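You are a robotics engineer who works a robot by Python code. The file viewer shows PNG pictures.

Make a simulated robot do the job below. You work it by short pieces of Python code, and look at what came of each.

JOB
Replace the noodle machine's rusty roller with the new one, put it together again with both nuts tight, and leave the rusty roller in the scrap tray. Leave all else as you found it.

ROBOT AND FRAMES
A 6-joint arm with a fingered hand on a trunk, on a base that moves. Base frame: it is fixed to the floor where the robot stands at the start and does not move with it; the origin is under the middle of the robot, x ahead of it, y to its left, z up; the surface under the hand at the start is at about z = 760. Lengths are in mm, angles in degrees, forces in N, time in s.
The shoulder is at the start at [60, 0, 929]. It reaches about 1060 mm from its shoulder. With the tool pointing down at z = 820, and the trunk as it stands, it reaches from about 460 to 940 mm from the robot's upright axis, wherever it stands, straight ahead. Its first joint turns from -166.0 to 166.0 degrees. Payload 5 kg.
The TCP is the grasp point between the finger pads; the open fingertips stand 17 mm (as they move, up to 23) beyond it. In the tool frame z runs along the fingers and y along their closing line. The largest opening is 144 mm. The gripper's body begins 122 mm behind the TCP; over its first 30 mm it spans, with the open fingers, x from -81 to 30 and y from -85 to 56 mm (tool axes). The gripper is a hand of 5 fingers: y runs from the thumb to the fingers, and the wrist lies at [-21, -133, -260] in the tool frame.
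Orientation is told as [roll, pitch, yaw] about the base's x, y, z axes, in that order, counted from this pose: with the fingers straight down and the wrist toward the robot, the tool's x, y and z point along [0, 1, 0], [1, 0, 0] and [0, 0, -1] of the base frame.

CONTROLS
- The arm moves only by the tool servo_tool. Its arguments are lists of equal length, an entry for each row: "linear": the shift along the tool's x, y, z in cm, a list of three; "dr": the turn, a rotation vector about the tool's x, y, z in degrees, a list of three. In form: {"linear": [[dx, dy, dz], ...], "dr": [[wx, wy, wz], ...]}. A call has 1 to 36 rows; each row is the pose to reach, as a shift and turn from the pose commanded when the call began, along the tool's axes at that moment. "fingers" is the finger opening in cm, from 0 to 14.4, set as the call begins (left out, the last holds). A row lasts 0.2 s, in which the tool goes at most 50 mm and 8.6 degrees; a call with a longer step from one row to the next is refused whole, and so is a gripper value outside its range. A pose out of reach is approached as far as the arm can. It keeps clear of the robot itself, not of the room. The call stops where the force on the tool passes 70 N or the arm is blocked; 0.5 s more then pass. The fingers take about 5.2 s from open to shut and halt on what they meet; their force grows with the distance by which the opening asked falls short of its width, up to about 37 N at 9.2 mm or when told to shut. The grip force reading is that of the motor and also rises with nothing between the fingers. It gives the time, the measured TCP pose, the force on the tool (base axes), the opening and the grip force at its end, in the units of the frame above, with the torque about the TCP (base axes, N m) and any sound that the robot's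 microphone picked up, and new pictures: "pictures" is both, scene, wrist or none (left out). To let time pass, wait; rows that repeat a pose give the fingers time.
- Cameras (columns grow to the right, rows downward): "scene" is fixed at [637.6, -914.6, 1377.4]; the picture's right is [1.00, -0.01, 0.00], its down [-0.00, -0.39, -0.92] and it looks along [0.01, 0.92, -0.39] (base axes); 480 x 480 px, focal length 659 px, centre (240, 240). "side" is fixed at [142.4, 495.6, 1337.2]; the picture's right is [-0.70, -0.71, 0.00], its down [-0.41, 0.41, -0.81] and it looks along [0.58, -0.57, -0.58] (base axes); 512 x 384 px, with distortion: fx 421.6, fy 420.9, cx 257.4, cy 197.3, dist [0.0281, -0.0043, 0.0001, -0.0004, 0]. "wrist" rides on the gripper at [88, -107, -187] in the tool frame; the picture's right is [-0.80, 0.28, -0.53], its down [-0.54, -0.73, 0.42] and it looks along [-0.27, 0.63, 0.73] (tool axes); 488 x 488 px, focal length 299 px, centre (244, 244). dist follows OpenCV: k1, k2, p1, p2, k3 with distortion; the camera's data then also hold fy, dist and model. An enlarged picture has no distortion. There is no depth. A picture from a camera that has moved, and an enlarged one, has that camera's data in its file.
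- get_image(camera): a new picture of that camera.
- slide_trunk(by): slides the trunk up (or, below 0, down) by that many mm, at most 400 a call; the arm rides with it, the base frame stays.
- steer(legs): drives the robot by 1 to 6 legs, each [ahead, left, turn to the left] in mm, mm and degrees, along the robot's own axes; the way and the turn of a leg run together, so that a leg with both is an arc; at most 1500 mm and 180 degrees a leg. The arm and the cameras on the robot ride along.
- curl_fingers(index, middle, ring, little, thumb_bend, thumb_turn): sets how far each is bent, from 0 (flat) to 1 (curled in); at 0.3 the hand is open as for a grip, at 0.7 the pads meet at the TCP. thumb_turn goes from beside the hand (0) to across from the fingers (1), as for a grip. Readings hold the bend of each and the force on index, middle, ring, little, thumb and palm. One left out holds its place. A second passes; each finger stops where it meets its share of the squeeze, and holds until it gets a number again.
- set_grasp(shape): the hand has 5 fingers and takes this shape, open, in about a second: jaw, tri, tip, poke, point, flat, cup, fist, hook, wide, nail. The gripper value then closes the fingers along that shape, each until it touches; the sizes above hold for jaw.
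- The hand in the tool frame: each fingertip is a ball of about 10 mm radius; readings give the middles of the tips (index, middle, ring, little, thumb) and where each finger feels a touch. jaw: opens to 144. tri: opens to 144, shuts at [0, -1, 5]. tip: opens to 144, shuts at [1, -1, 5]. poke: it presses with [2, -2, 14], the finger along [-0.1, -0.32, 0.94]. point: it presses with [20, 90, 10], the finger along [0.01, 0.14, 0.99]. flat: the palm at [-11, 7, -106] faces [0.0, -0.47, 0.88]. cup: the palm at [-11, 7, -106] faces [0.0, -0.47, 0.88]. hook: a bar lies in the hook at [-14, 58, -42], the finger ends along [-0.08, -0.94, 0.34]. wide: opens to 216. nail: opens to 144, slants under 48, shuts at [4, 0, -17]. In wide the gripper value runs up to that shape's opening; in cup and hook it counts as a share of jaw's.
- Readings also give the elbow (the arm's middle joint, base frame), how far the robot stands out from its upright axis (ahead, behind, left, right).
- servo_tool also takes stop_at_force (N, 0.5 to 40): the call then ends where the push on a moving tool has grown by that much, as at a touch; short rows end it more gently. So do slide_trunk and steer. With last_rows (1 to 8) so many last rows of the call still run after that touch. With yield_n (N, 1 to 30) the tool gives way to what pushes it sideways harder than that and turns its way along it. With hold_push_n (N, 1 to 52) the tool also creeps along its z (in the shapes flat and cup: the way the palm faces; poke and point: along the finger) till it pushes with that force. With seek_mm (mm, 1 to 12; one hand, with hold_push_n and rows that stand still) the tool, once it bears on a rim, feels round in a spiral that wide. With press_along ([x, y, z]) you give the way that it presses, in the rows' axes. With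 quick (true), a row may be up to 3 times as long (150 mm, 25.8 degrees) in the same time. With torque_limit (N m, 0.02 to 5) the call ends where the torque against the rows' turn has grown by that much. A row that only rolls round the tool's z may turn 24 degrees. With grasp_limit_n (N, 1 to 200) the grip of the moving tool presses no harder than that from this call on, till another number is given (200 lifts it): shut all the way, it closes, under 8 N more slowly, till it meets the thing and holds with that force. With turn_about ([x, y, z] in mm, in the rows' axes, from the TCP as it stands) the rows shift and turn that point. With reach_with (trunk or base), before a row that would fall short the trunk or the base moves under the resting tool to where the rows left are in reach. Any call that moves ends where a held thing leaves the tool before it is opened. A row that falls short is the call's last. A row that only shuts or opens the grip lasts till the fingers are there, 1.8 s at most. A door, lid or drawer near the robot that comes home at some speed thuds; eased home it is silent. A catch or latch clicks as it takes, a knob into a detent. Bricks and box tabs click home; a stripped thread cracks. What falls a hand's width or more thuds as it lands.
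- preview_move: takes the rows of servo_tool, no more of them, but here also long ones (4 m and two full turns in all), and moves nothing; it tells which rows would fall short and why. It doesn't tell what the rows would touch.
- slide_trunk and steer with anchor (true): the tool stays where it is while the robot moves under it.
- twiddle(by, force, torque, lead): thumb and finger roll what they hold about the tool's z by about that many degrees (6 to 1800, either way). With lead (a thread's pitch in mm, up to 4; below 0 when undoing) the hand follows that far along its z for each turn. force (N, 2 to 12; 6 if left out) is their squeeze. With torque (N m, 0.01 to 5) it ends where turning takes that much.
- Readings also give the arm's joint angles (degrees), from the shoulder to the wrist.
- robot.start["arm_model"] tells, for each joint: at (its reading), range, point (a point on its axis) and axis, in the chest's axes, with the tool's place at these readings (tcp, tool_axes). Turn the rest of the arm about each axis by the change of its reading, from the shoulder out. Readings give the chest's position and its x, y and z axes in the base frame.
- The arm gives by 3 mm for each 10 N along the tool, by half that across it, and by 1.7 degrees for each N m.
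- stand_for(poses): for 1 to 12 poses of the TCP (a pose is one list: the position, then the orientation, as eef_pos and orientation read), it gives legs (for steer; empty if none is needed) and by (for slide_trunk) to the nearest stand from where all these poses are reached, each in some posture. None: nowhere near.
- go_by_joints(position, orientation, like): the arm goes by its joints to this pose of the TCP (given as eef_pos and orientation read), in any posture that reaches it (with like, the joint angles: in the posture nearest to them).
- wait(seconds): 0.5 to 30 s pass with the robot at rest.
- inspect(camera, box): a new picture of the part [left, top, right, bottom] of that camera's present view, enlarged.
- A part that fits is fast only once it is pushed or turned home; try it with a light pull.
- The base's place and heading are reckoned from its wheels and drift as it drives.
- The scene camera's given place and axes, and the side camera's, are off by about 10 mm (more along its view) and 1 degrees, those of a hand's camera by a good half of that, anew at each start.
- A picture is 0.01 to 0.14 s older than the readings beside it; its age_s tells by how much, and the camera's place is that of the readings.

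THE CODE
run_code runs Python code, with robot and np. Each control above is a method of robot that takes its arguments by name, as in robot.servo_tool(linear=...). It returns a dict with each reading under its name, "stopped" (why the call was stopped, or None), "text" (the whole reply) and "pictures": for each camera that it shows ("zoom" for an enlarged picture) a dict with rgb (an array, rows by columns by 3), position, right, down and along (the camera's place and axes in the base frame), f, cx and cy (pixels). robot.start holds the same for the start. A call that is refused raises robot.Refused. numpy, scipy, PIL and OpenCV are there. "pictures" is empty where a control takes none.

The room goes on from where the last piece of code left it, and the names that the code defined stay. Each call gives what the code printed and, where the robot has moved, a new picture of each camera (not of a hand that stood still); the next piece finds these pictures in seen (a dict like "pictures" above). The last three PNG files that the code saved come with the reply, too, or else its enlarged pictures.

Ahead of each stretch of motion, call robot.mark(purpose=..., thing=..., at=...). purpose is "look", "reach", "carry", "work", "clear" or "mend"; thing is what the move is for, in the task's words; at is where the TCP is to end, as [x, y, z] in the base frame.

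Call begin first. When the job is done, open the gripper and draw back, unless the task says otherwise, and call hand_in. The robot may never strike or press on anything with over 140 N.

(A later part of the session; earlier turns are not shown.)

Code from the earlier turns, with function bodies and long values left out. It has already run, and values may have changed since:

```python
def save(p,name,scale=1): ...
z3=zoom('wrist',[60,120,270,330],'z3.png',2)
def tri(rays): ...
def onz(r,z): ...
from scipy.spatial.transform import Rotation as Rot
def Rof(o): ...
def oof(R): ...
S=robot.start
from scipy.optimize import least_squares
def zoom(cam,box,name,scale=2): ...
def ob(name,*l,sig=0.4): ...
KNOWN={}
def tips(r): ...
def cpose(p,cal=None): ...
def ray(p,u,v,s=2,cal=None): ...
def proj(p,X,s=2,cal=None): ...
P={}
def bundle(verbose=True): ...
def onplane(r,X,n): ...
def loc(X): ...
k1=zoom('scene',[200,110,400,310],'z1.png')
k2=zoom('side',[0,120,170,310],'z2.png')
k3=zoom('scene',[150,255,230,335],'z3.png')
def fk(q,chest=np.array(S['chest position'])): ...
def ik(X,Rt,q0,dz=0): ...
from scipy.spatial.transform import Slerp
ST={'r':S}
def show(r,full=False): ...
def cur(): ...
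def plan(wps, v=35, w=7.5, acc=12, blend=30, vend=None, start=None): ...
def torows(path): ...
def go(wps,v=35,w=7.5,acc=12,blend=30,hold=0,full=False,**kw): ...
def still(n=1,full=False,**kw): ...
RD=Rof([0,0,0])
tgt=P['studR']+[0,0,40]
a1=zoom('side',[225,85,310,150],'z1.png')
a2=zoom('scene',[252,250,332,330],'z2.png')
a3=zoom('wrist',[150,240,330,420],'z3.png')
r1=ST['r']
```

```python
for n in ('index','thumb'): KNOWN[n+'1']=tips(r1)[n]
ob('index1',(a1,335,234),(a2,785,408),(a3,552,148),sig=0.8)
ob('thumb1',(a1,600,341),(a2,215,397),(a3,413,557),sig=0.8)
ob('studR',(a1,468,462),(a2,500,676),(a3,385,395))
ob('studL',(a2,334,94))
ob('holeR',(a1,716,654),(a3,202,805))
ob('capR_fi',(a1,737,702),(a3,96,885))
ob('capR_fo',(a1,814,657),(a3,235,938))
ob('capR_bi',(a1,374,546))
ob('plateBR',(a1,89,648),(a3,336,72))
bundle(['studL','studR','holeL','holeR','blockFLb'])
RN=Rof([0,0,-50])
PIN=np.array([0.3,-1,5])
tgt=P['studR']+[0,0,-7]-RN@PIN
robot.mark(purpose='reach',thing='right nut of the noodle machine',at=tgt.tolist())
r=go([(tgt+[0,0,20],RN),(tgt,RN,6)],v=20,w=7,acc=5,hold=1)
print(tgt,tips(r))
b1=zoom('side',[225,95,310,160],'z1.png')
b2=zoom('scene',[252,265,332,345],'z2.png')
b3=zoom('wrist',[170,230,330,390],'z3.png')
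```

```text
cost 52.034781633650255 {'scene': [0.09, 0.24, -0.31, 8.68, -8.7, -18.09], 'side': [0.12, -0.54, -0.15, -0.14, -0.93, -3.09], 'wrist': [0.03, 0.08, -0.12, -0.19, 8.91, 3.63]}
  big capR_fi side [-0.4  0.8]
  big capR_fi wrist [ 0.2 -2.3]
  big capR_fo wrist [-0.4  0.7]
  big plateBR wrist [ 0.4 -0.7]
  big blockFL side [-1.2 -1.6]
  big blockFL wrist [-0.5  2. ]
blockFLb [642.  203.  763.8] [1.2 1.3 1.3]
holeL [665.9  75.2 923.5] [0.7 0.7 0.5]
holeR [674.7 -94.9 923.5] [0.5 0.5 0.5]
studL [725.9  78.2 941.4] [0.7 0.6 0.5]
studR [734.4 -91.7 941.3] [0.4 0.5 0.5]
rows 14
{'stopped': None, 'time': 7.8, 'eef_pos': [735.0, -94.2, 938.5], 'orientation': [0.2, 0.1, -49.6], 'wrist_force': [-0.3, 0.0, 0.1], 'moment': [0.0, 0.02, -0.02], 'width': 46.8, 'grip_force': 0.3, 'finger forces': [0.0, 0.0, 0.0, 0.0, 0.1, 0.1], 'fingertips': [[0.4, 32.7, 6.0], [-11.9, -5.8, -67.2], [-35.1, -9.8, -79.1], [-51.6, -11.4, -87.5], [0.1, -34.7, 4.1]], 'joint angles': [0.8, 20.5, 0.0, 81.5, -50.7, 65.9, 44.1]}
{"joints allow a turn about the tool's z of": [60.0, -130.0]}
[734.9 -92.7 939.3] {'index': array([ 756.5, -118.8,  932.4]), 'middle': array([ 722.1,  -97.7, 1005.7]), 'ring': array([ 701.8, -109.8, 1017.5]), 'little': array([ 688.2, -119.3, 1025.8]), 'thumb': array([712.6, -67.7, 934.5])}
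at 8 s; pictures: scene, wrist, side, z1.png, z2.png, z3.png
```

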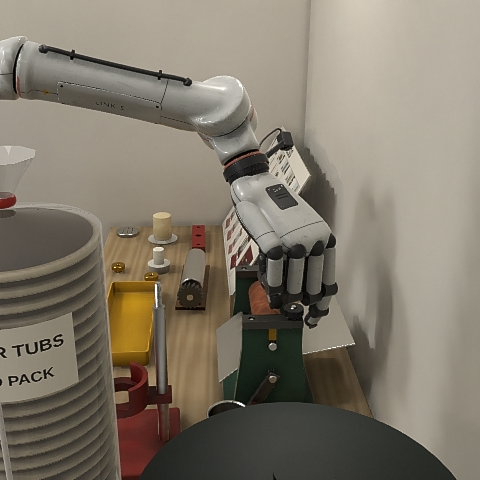

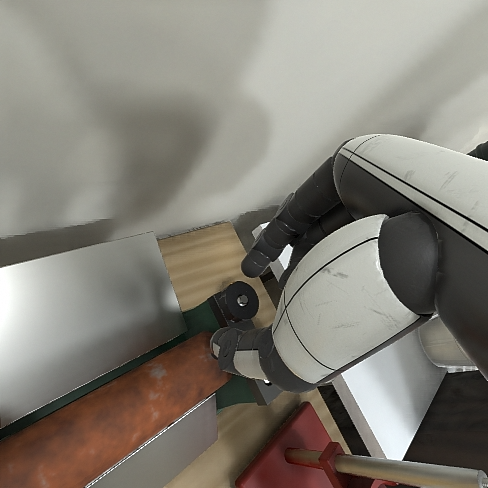

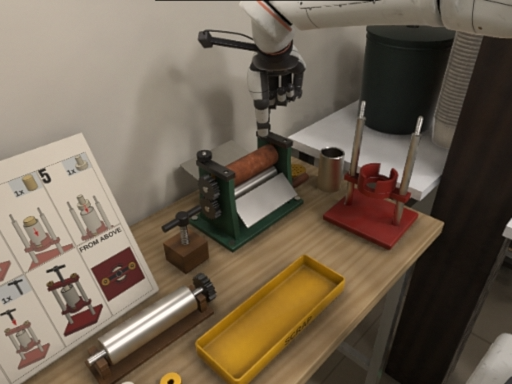

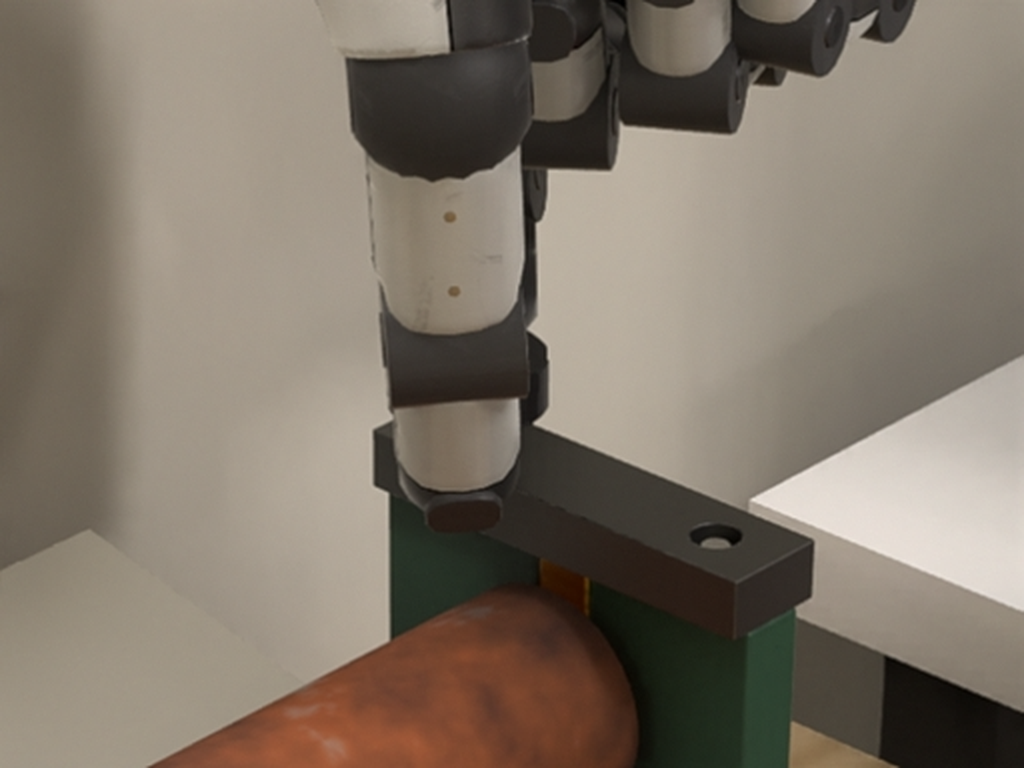

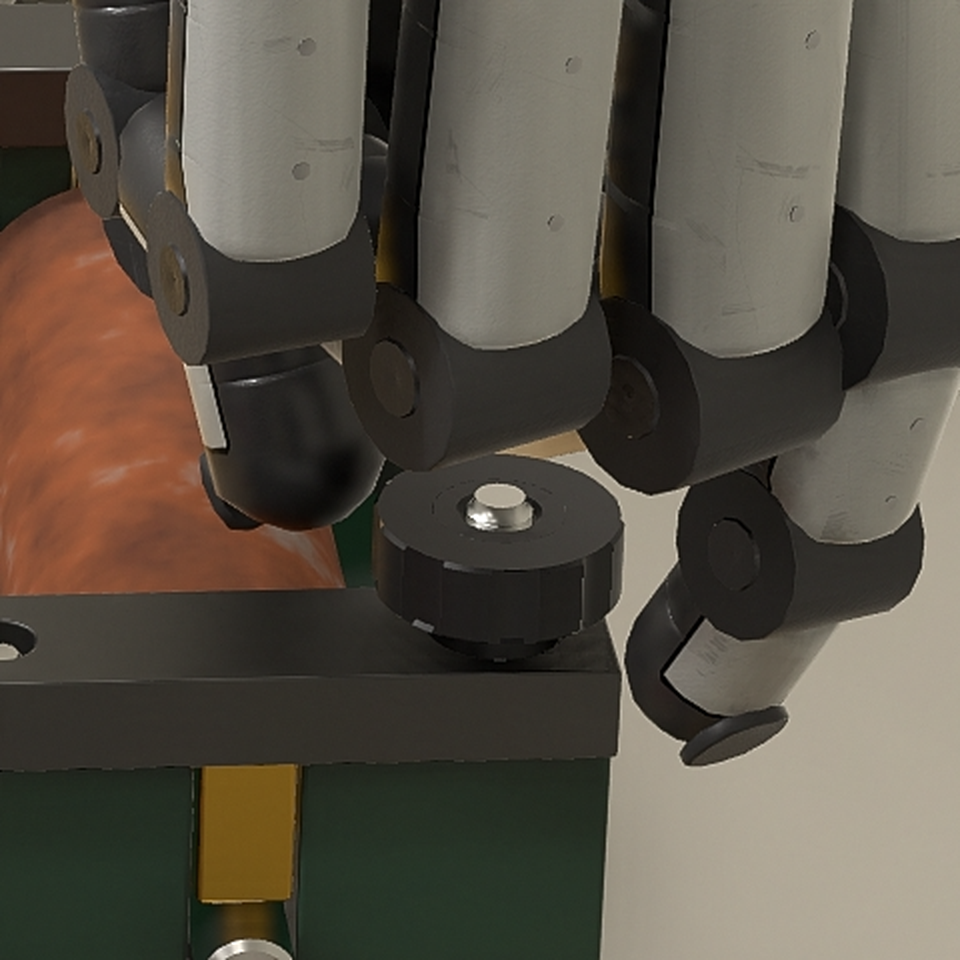

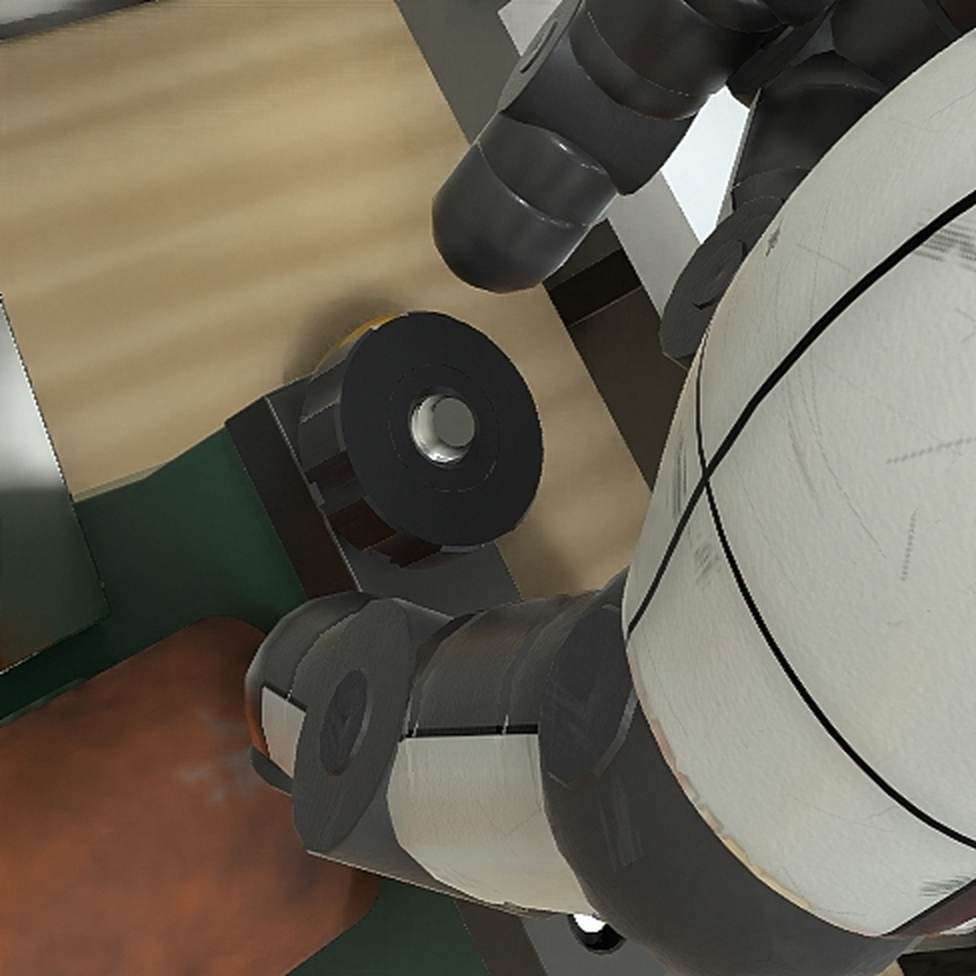

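```python
r2=ST['r']
for n in ('index','thumb'): KNOWN[n+'2']=tips(r2)[n]; print([proj(p,KNOWN[n+'2']) for p in (b1,b2,b3)])
print(proj(b3,P['studR']))
ob('studR',(b3,452,421)); ob('capR_bi',(b3,268,396))
ob('index2',(b2,707,660),(b3,499,227),sig=0.8)
ob('thumb2',(b2,300,443),sig=0.8)
bundle(['studL','studR','holeL','holeR','blockFLb'])
p0,Rc=cur()
print(Rc.T@(P['studR']-p0), Rc.T@(onz(ray(b3,452,421),P['studR'][2])-p0))
```

```text
[array([487.8, 307.9]), array([704.4, 673.2]), array([486.3, 230.2])]
[array([458.1, 459.4]), array([302.4, 451.1]), array([333.7, 687.6])]
[441.9 423.4]
cost 59.508926188915915 {'scene': [0.09, 0.16, -0.22, 9.91, -8.63, -18.62], 'side': [0.11, -0.52, -0.23, 0.08, -0.99, -2.69], 'wrist': [0.0, 0.17, -0.18, -0.94, 9.06, 3.52]}
  big capR_fi side [-0.4  0.8]
  big capR_fi wrist [ 0.2 -2.3]
  big capR_fo wrist [-0.4  0.7]
  big blockFL side [-1.2 -1.6]
  big blockFL wrist [-0.5  2. ]
blockFLb [641.5 202.4 763.4] [1.1 1.2 1.2]
holeL [665.3  75.1 923.3] [0.6 0.6 0.4]
holeR [674.3 -95.  923.3] [0.4 0.4 0.4]
studL [725.5  78.1 941.1] [0.6 0.6 0.4]
studR [734.2 -91.9 941.1] [0.3 0.4 0.4]
[ 0.8 -2.3 -2.6] [ 0.2 -1.6 -2.6]
at 8 s; pictures: none, as the robot has not moved
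```

```python
robot.mark(purpose='work',thing='right nut: unscrew',at=(p0+[0,0,16]).tolist())
r=show(robot.twiddle(by=-360,force=10,lead=-2),True)
b2n=zoom('scene',[252,265,332,345],'z2.png')
b3n=zoom('wrist',[170,230,330,390],'z3.png')
```

```text
time: 51.5
eef_pos: [734.3, -93.0, 939.6]
orientation: [-0.4, 0.0, 10.4]
wrist_force: [0.1, 0.4, -0.3]
mean force: [0.06, 0.28, -0.05]
moment: [0.03, -0.01, 0.02]
width: 29.9
grip_force: 0.1
shape: tip
bend: [0.6, 0.94, 0.97, 0.98, 0.62, 1.0]
finger forces: [0.1, 0.0, 0.0, 0.1, 0.1, 0.0]
fingertips: [[0.2, 27.1, 6.0], [-11.8, -6.0, -69.8], [-36.1, -7.6, -81.5], [-52.6, -10.0, -91.1], [0.1, -27.2, 4.6]]
joint angles: [14.1, 19.0, 0.0, 83.1, 6.4, 52.5, -48.7]
elbow: [204.9, -37.3, 1251.3]
trunk travel left (down, up): [-338.0, 252.0]
robot x, y, heading: [-1.8, 2.5, -0.2]
stands out: [798.0, 319.0, 319.0, 319.0]
chest position: [1.4, -0.4, 927.4]
chest axes: [[1.0, 0.0, -0.0013], [0.0, 1.0, -0.0001], [0.0013, 0.0001, 1.0]]
fingers rolled: -360.0
strokes: 5
at 51 s; pictures: scene, wrist, side, z2.png, z3.png
```

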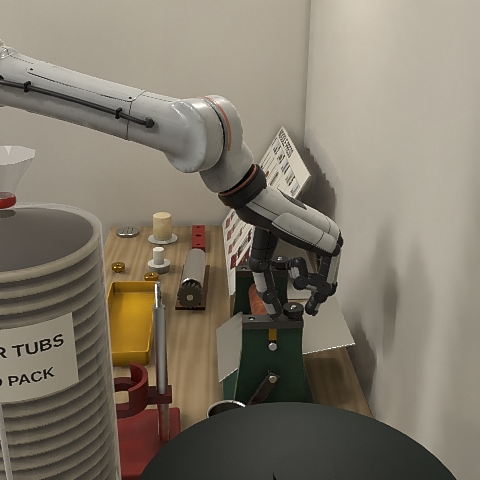

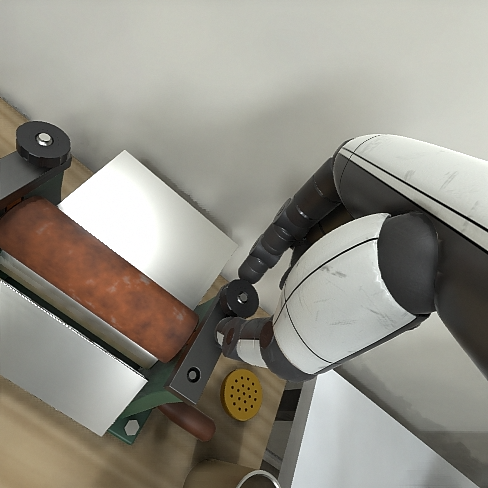

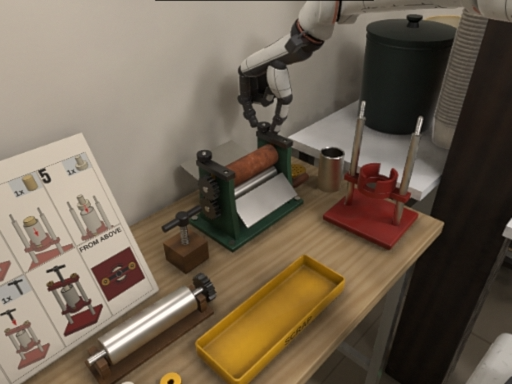

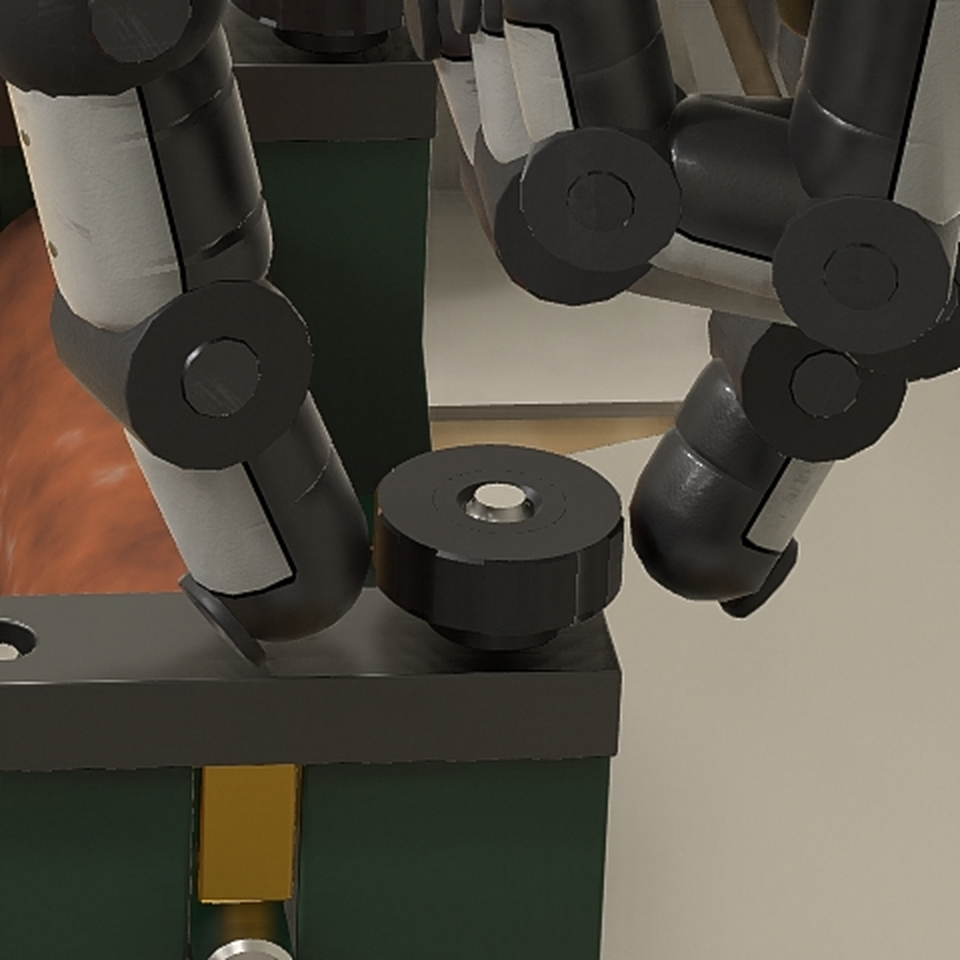

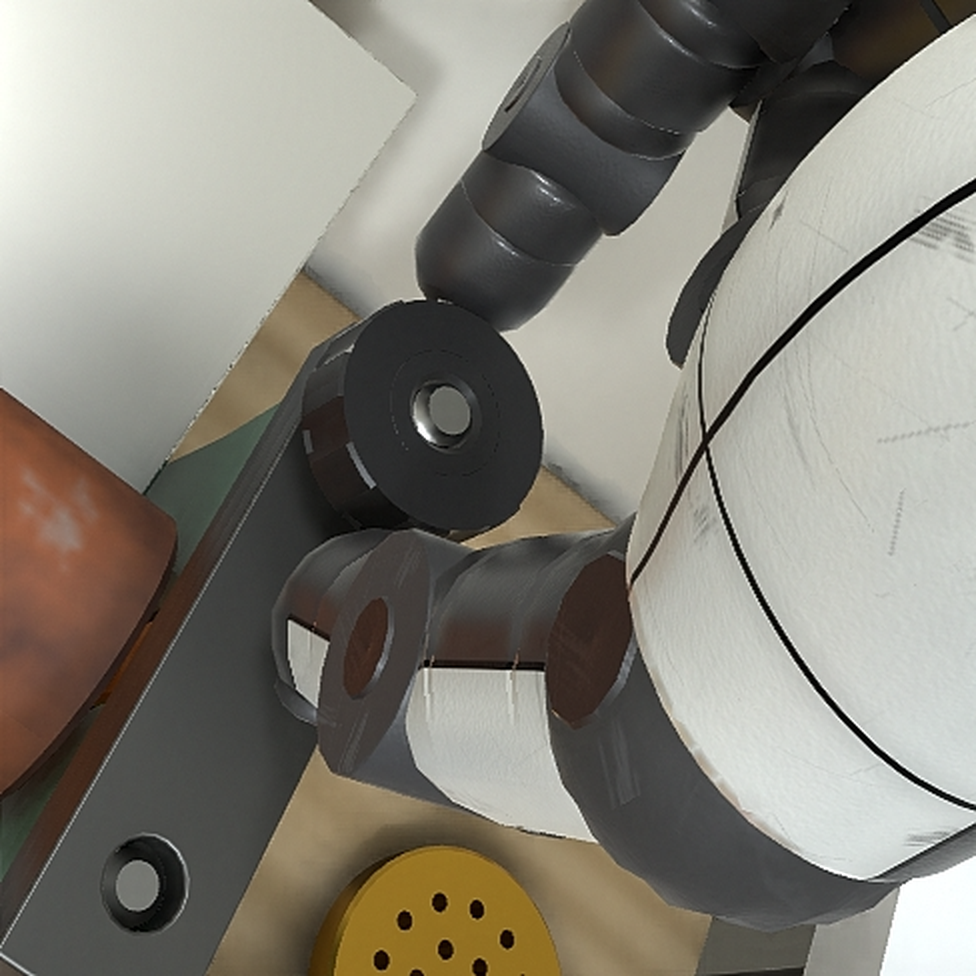

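```python
import time
t0=time.time()
r=show(robot.twiddle(by=-1800,force=8,lead=-1.7),True)
print(time.time()-t0)
b2n=zoom('scene',[252,265,332,345],'z2.png')
b3n=zoom('wrist',[170,230,330,390],'z3.png')
b1n=zoom('side',[225,95,310,160],'z1.png')
```

```text
time: 117.8
eef_pos: [733.8, -92.2, 943.4]
orientation: [-1.7, 0.0, 61.0]
wrist_force: [0.2, 0.4, 0.3]
mean force: [-0.33, 0.12, -0.29]
moment: [-0.04, 0.03, 0.0]
width: 31.0
grip_force: 0.1
shape: tip
bend: [0.6, 0.94, 0.97, 0.97, 0.61, 1.0]
finger forces: [0.0, 0.0, 0.0, 0.0, 0.0, 0.0]
fingertips: [[1.2, 27.2, 6.0], [-12.7, -5.1, -69.9], [-36.0, -8.7, -82.0], [-50.8, -13.3, -89.8], [-0.3, -27.5, 4.1]]
joint angles: [19.1, 37.1, 0.0, 55.9, 7.4, 96.3, -114.1]
elbow: [291.0, -80.8, 1187.3]
trunk travel left (down, up): [-338.0, 252.0]
robot x, y, heading: [-1.8, 2.5, -0.2]
stands out: [824.0, 319.0, 319.0, 319.0]
chest position: [1.6, -0.5, 927.4]
chest axes: [[1.0, 0.0, -0.0015], [0.0, 1.0, 0.0001], [0.0015, -0.0001, 1.0]]
fingers rolled: -530.0
strokes: 6
74.67094802856445
at 118 s; pictures: scene, wrist, side, z2.png, z3.png, z1.png
```

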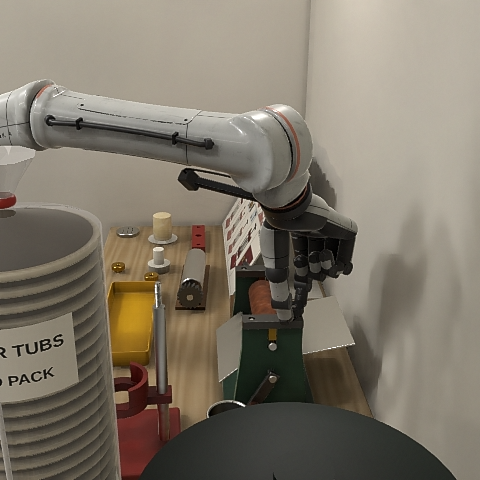

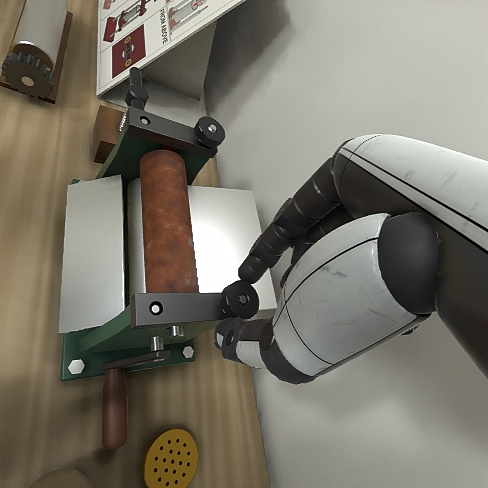

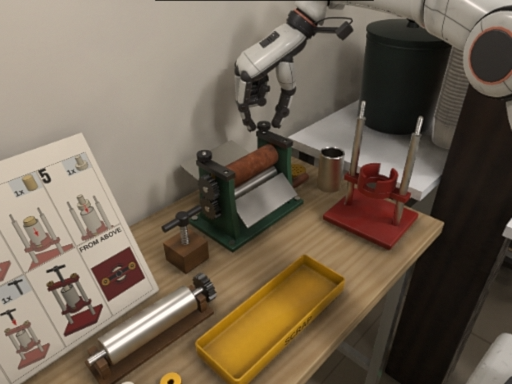

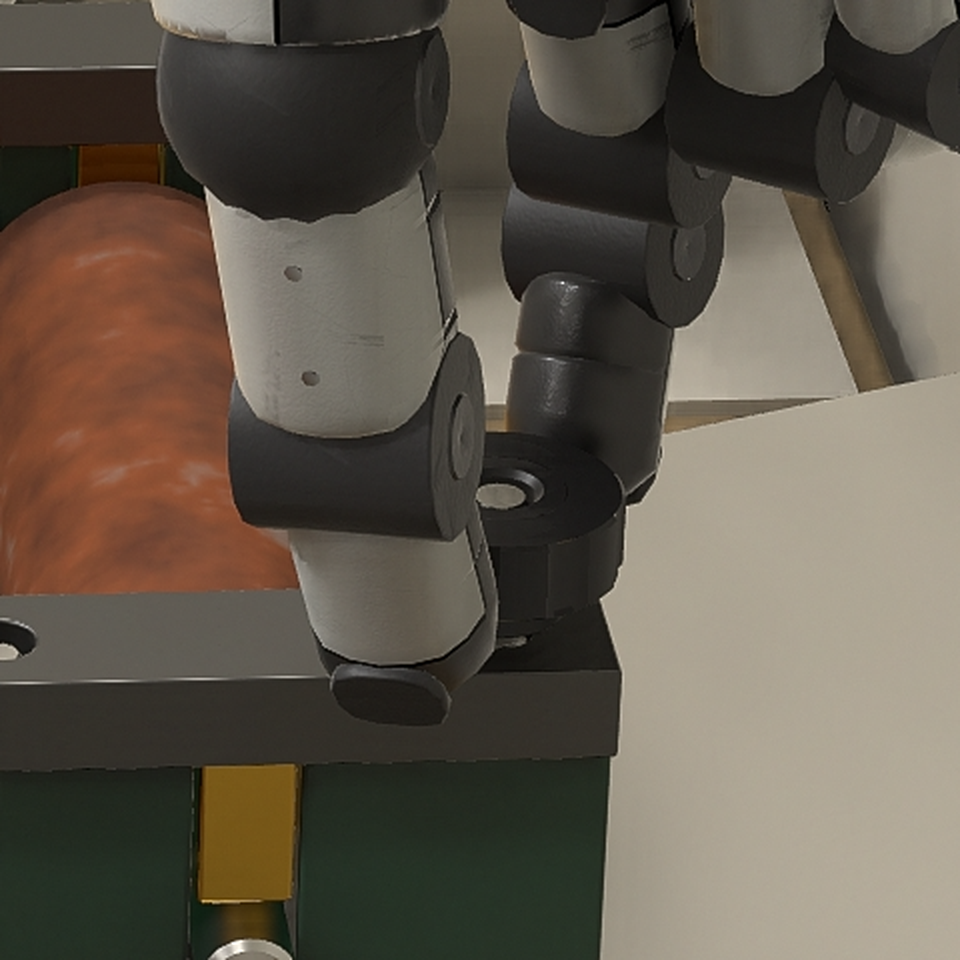

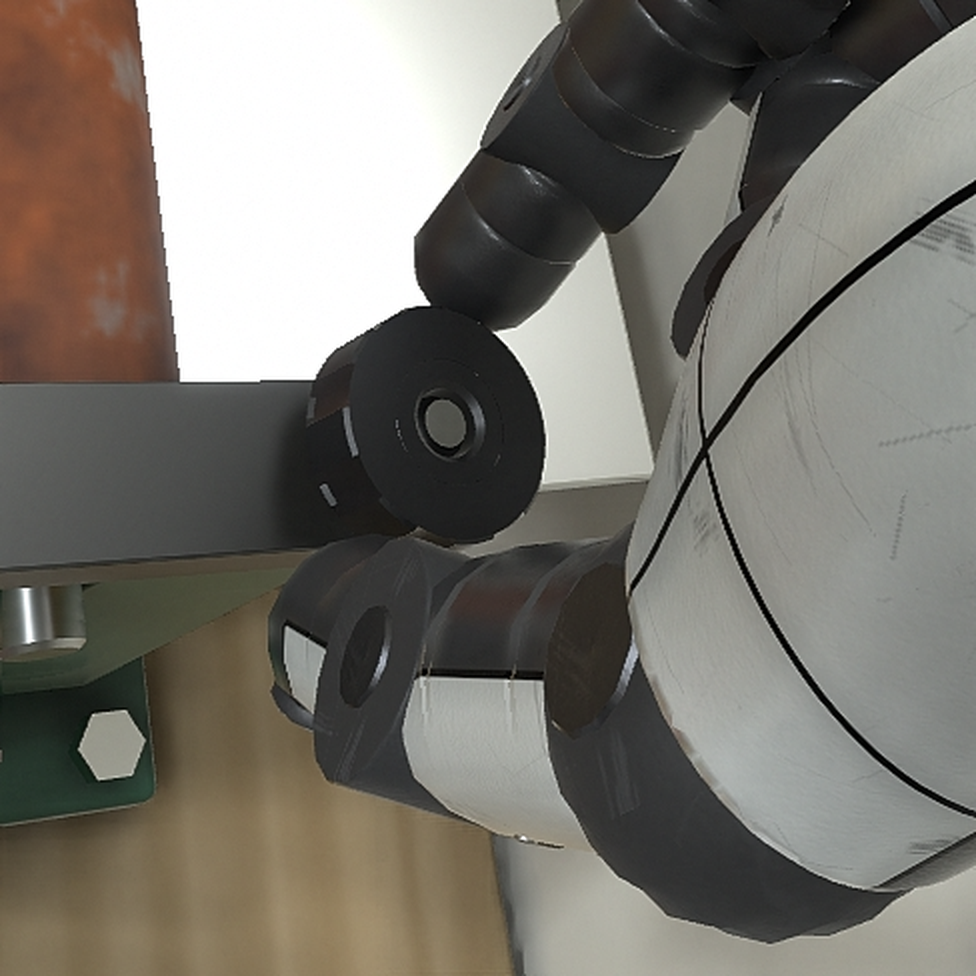

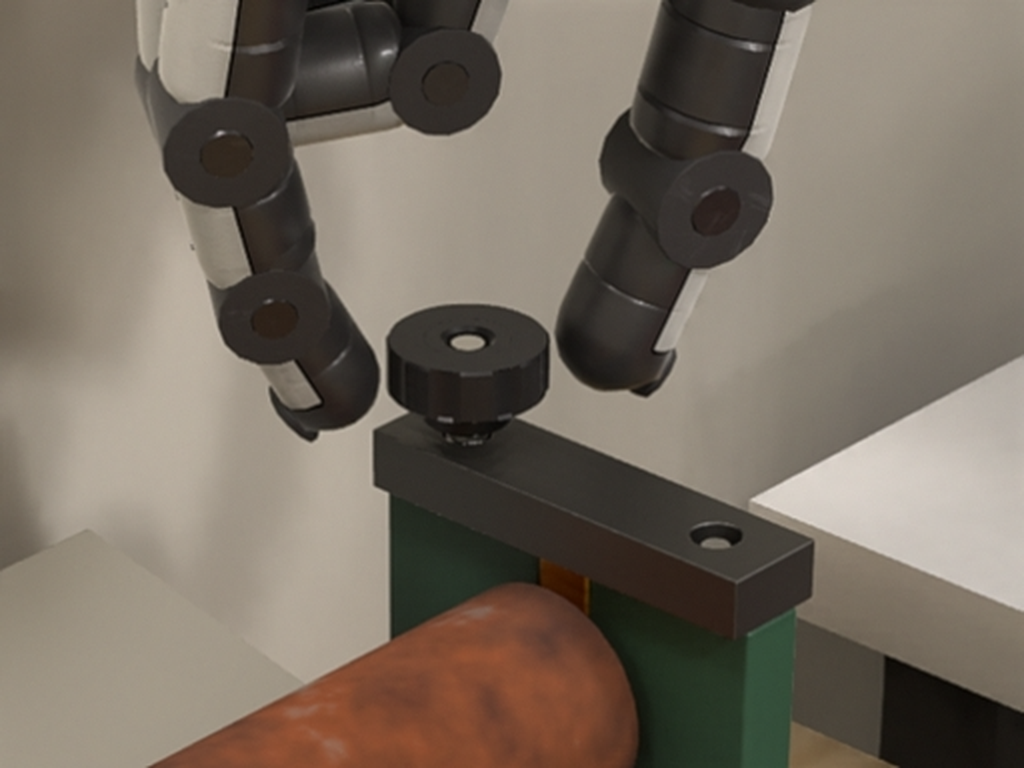

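```python
import cv2
def brief(r,tag=''):
    ST['r']=r
    print(tag,r['stopped'],'t',r['time'],r['eef_pos'],r['orientation'],'F',r['wrist_force'],'M',r['moment'],'w',r['width'],'ff',r['finger forces'][0],r['finger forces'][4],{k:r[k] for k in r if 'sound' in k or 'heard' in k})
    return r
def nut_rise(stud,name=None):
    # height of the nut above its seat, from its far top edge in the side camera
    c=proj({**S['pictures']['side'],'cam':'side'},P[stud],1)
    p=zoom('side',[c[0]-43,c[1]-36,c[0]+43,c[1]+28],name)
    g=np.asarray(p['rgb']).astype(float).mean(2)
    o,_=cpose(p); d=P[stud]-o; d[2]=0; d/=np.linalg.norm(d)
    hs=np.arange(-2,30,0.05)
    uv=np.array([proj(p,P[stud]+d*14.5+[0,0,-2.6+h],1) for h in hs])-0.5
    val=cv2.remap(g.astype('float32'),uv[:,0].astype('float32')[None],uv[:,1].astype('float32')[None],cv2.INTER_LINEAR)[0]
    return hs,val,p
def rise(stud,guess,name=None):
    hs,val,p=nut_rise(stud,name)
    dv=np.convolve(np.gradient(val),np.ones(7)/7,'same'); m=(hs>guess-2.5)&(hs<guess+5)
    return round(float(hs[m][np.argmax(dv[m])]),2)
h=rise('studR',3.3); print('rise',h)
def roll(deg,dz=0,n=None,dxy=(0,0),**kw):
    # yaw change deg (base sense), dz up
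    n=n or int(np.ceil(abs(deg)/15.5))
    t=np.arange(1,n+1)/n; s=0.35*t+0.65*(1-np.cos(np.pi*t))/2
    sh=cur()[1].T@np.array([dxy[0],dxy[1],0])+[0,0,-dz]
    return robot.servo_tool(linear=[(sh*x/10).tolist() for x in s],dr=[[0,0,-deg*x] for x in s],**kw)
def grip(f,**kw): return robot.servo_tool(linear=[[0,0,0]],dr=[[0,0,0]],fingers=f,**kw)
axis=P['studR']+[0,0,-2.2+h]
path=plan([(axis,Rof([0,0,-78]))],v=35,w=8.3,acc=8)
print(robot.preview_move(**torows(path))['text'])
r=show(robot.servo_tool(**torows(path),fingers=3.8)); print(r['stands out'],axis)
```

```text
rise 3.95
every row is in reach
fingertips at the last pose, as now bent (base frame): [[741.0, -118.0, 936.0], [722.0, -89.0, 1012.0], [697.0, -90.0, 1024.0], [682.0, -89.0, 1032.0], [729.0, -64.0, 938.0]]
{'stopped': None, 'time': 122.0, 'eef_pos': [735.1, -90.7, 941.5], 'orientation': [0.3, 0.0, -78.1], 'wrist_force': [-0.2, 0.6, -0.8], 'moment': [-0.03, 0.03, -0.04], 'width': 34.6, 'grip_force': 0.0, 'finger forces': [0.0, 0.1, 0.0, 0.0, 0.0, 0.1], 'fingertips': [[0.9, 29.4, 5.7], [-12.0, -5.0, -67.2], [-35.9, -10.3, -79.3], [-52.5, -11.7, -88.2], [-0.7, -29.3, 5.0]], 'joint angles': [-3.2, 30.4, 0.0, 66.5, -65.6, 94.4, 59.1]}
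{"joints allow a turn about the tool's z of": [30.0, -160.0]}
[812.0, 319.0, 319.0, 319.0] [734.2 -91.9 942.9]
at 122 s; pictures: scene, wrist, side, 040_zoom.png
```

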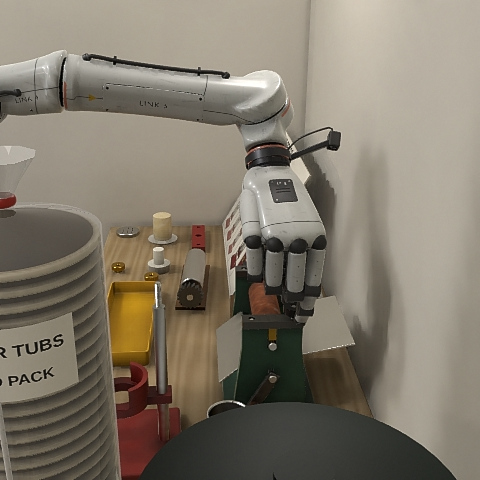

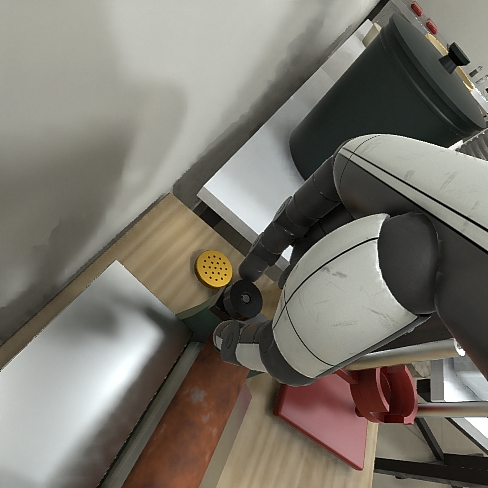

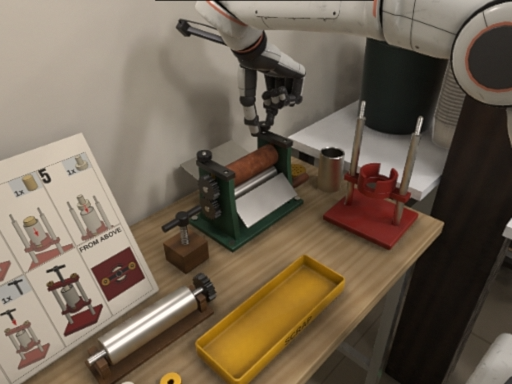

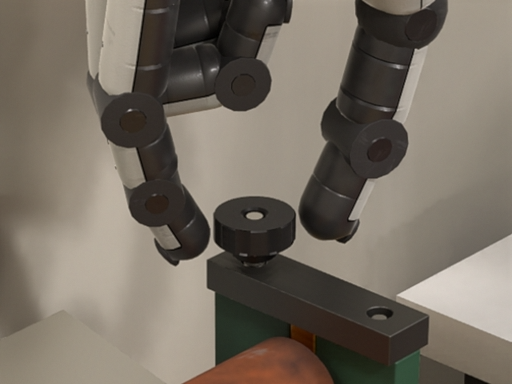

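```python
t0=time.time()
brief(grip(2.5,grasp_limit_n=9),'close')
try:
    brief(roll(138,1.2),'turn')
except robot.Refused as e: print('refused',e)
print(rise('studR',4,'z1.png'),time.time()-t0)
b3n=zoom('wrist',[170,230,330,390],'z3.png')
```

```text
close None t 123.3 [735.5, -91.3, 941.3] [0.2, -0.1, -78.0] F [0.0, -1.9, 0.4] M [0.02, 0.03, -0.07] w 28.3 ff 6.9 5.1 {}
turn None t 126.0 [734.9, -91.0, 942.4] [-0.3, 0.1, 60.2] F [-1.0, 0.2, -1.0] M [-0.03, 0.0, -0.03] w 27.4 ff 6.6 6.9 {}
4.4 4.731515169143677
at 126 s; pictures: scene, wrist, side, z1.png, z3.png
```

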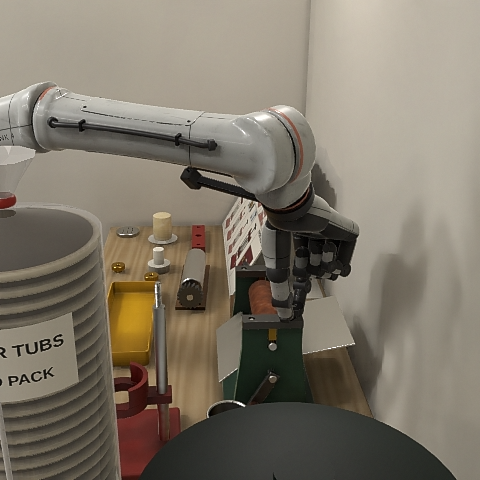

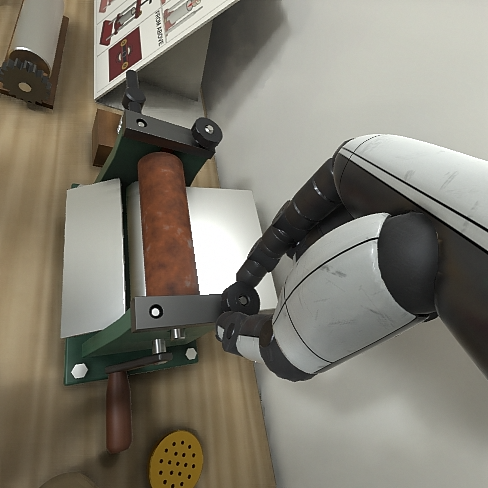

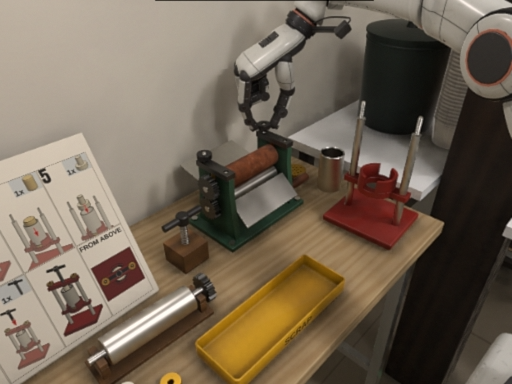

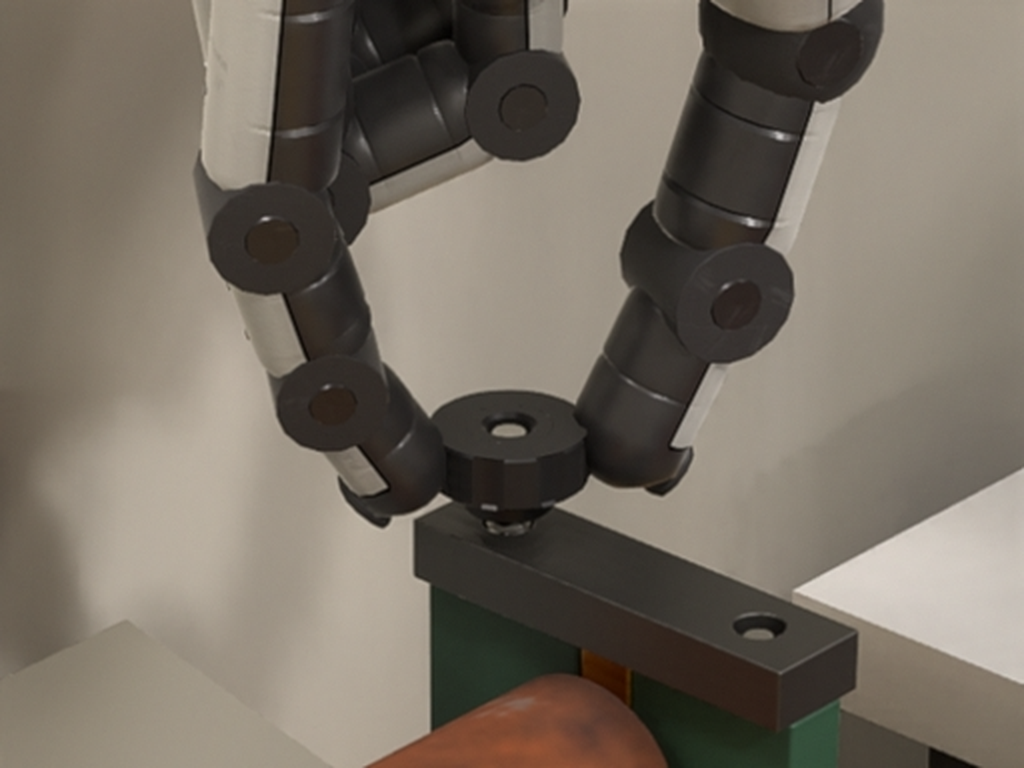

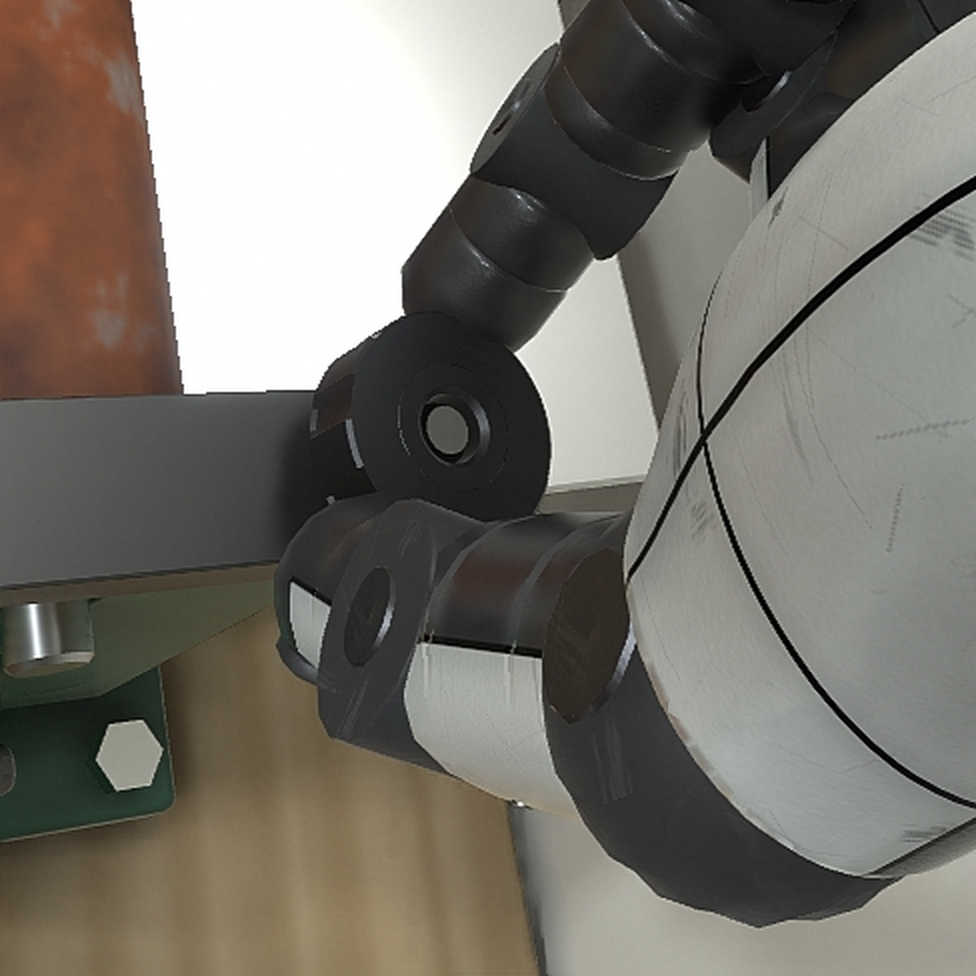

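```python
def roll(deg,dz=0,n=None,dxy=(0,0),pre=0,**kw):
    n=n or int(np.ceil(abs(deg)/15.5))
    t=np.arange(1,n+1)/n; s=np.r_[np.zeros(pre),0.35*t+0.65*(1-np.cos(np.pi*t))/2]
    sh=cur()[1].T@np.array([dxy[0],dxy[1],0])+[0,0,-dz]
    return robot.servo_tool(linear=[(sh*x/10).tolist() for x in s],dr=[[0,0,-deg*x] for x in s],**kw)
H={'studR':4.4}
def undo(stud,N,y0=-78,y1=60):
    for i in range(N):
        h=H[stud]; p0,_=cur()
        e=P[stud]+[0,0,-2.6+h]-p0
        r=roll(y0-ST['r']['orientation'][2],np.clip(0.5*(e[2]+0.7)-0.7,-1.5,0.3),dxy=0.4*e[:2],pre=1,fingers=3.8); brief(r,'back')
        if r['stopped'] or np.linalg.norm(r['wrist_force'])>5: return
        r=roll(y1-ST['r']['orientation'][2],1.25,pre=1,fingers=2.5); brief(r,'turn')
        H[stud]=rise(stud,h+0.3,'z1.png'); print('   rise',H[stud],round(H[stud]-h,2))
        if r['stopped'] or np.linalg.norm(r['wrist_force'])>8 or not 0.2<H[stud]-h<0.8: return
undo('studR',2)
```

```text
back None t 129.7 [734.1, -91.2, 944.9] [0.3, -0.1, -78.2] F [0.1, 0.0, 0.3] M [0.03, 0.0, 0.01] w 40.6 ff 0.0 0.0 {}
turn None t 133.4 [734.7, -92.4, 945.3] [-0.5, -0.1, 59.8] F [0.3, 0.5, -0.6] M [0.0, -0.01, -0.02] w 26.5 ff 6.9 6.4 {}
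   rise 4.8 0.4
back None t 137.1 [732.9, -92.1, 944.5] [0.3, 0.0, -77.9] F [0.4, 1.2, 0.7] M [0.03, 0.02, -0.02] w 39.4 ff 0.0 0.0 {}
turn None t 140.5 [733.7, -91.4, 943.8] [-0.4, 0.1, 60.2] F [-1.4, 0.9, 0.1] M [0.0, 0.03, -0.03] w 26.8 ff 1.6 1.9 {}
   rise 5.2 0.4
at 141 s; pictures: scene, wrist, side, z1.png
```

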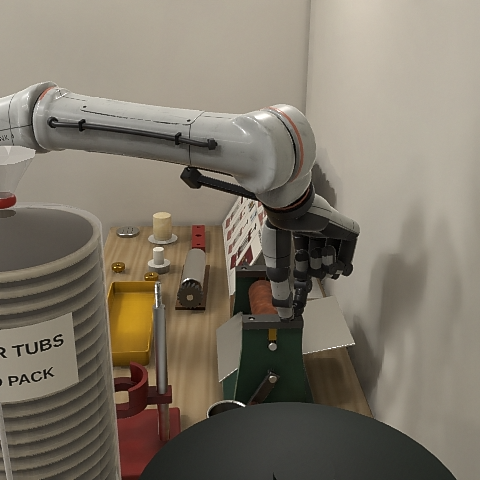

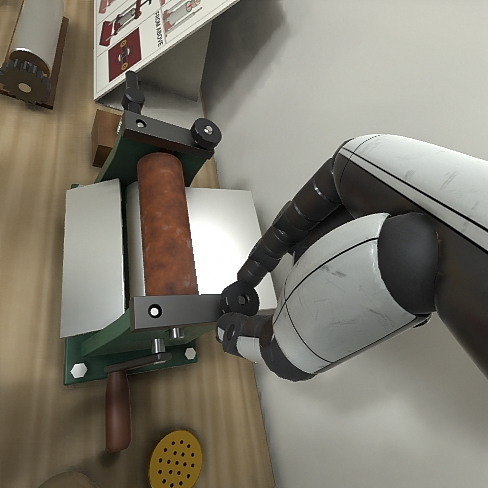

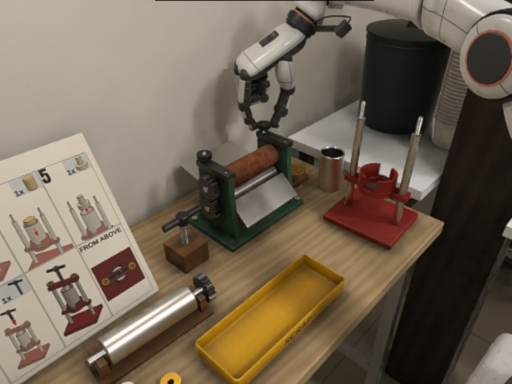

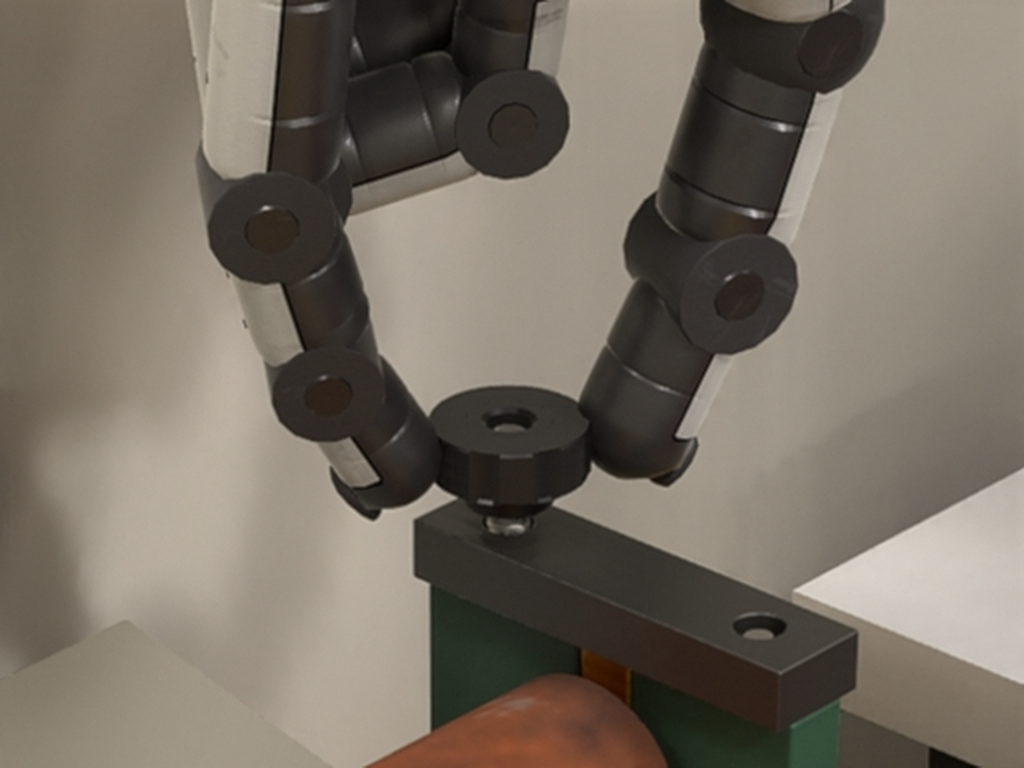

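```python
def undo(stud,N,y0=-78,y1=60,meas=None):
    for i in range(N):
        h=H[stud]; p0,_=cur()
        e=P[stud]+[0,0,-2.2+h]-p0
        r=roll(y0-ST['r']['orientation'][2],np.clip(0.3*e[2]-1.0,-1.6,0),dxy=0.25*e[:2],pre=1,fingers=3.7); brief(r,'back')
        if r['stopped'] or np.linalg.norm(r['wrist_force'])>5: return
        r=roll(y1-ST['r']['orientation'][2],1.45,pre=1,fingers=2.2,grasp_limit_n=8); brief(r,'turn')
        H[stud]=(meas or rise)(stud,h+0.3,'z1.png'); print('   rise',H[stud],round(H[stud]-h,2))
        if r['stopped'] or np.linalg.norm(r['wrist_force'])>8 or not 0.15<H[stud]-h<0.85: return
undo('studR',8)
```

```text
back None t 144.2 [734.0, -92.2, 943.3] [0.7, 0.0, -78.3] F [-1.0, 0.2, 0.9] M [-0.01, 0.01, 0.0] w 36.8 ff 0.1 0.0 {}
turn None t 147.8 [733.8, -92.3, 945.1] [-0.3, 0.2, 60.1] F [0.0, -0.5, -2.9] M [0.02, 0.03, -0.03] w 26.3 ff 6.4 6.0 {}
   rise 5.95 0.75
back None t 151.6 [734.8, -92.6, 943.9] [0.0, 0.0, -78.1] F [0.6, -0.7, -0.2] M [-0.01, 0.02, -0.02] w 39.0 ff 0.0 0.0 {}
turn None t 155.3 [733.7, -92.0, 945.4] [0.0, -0.2, 60.1] F [0.2, -0.9, -1.2] M [0.02, 0.03, -0.01] w 25.6 ff 6.3 6.2 {}
   rise 8.4 2.45
at 155 s; pictures: scene, wrist, side, z1.png
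```

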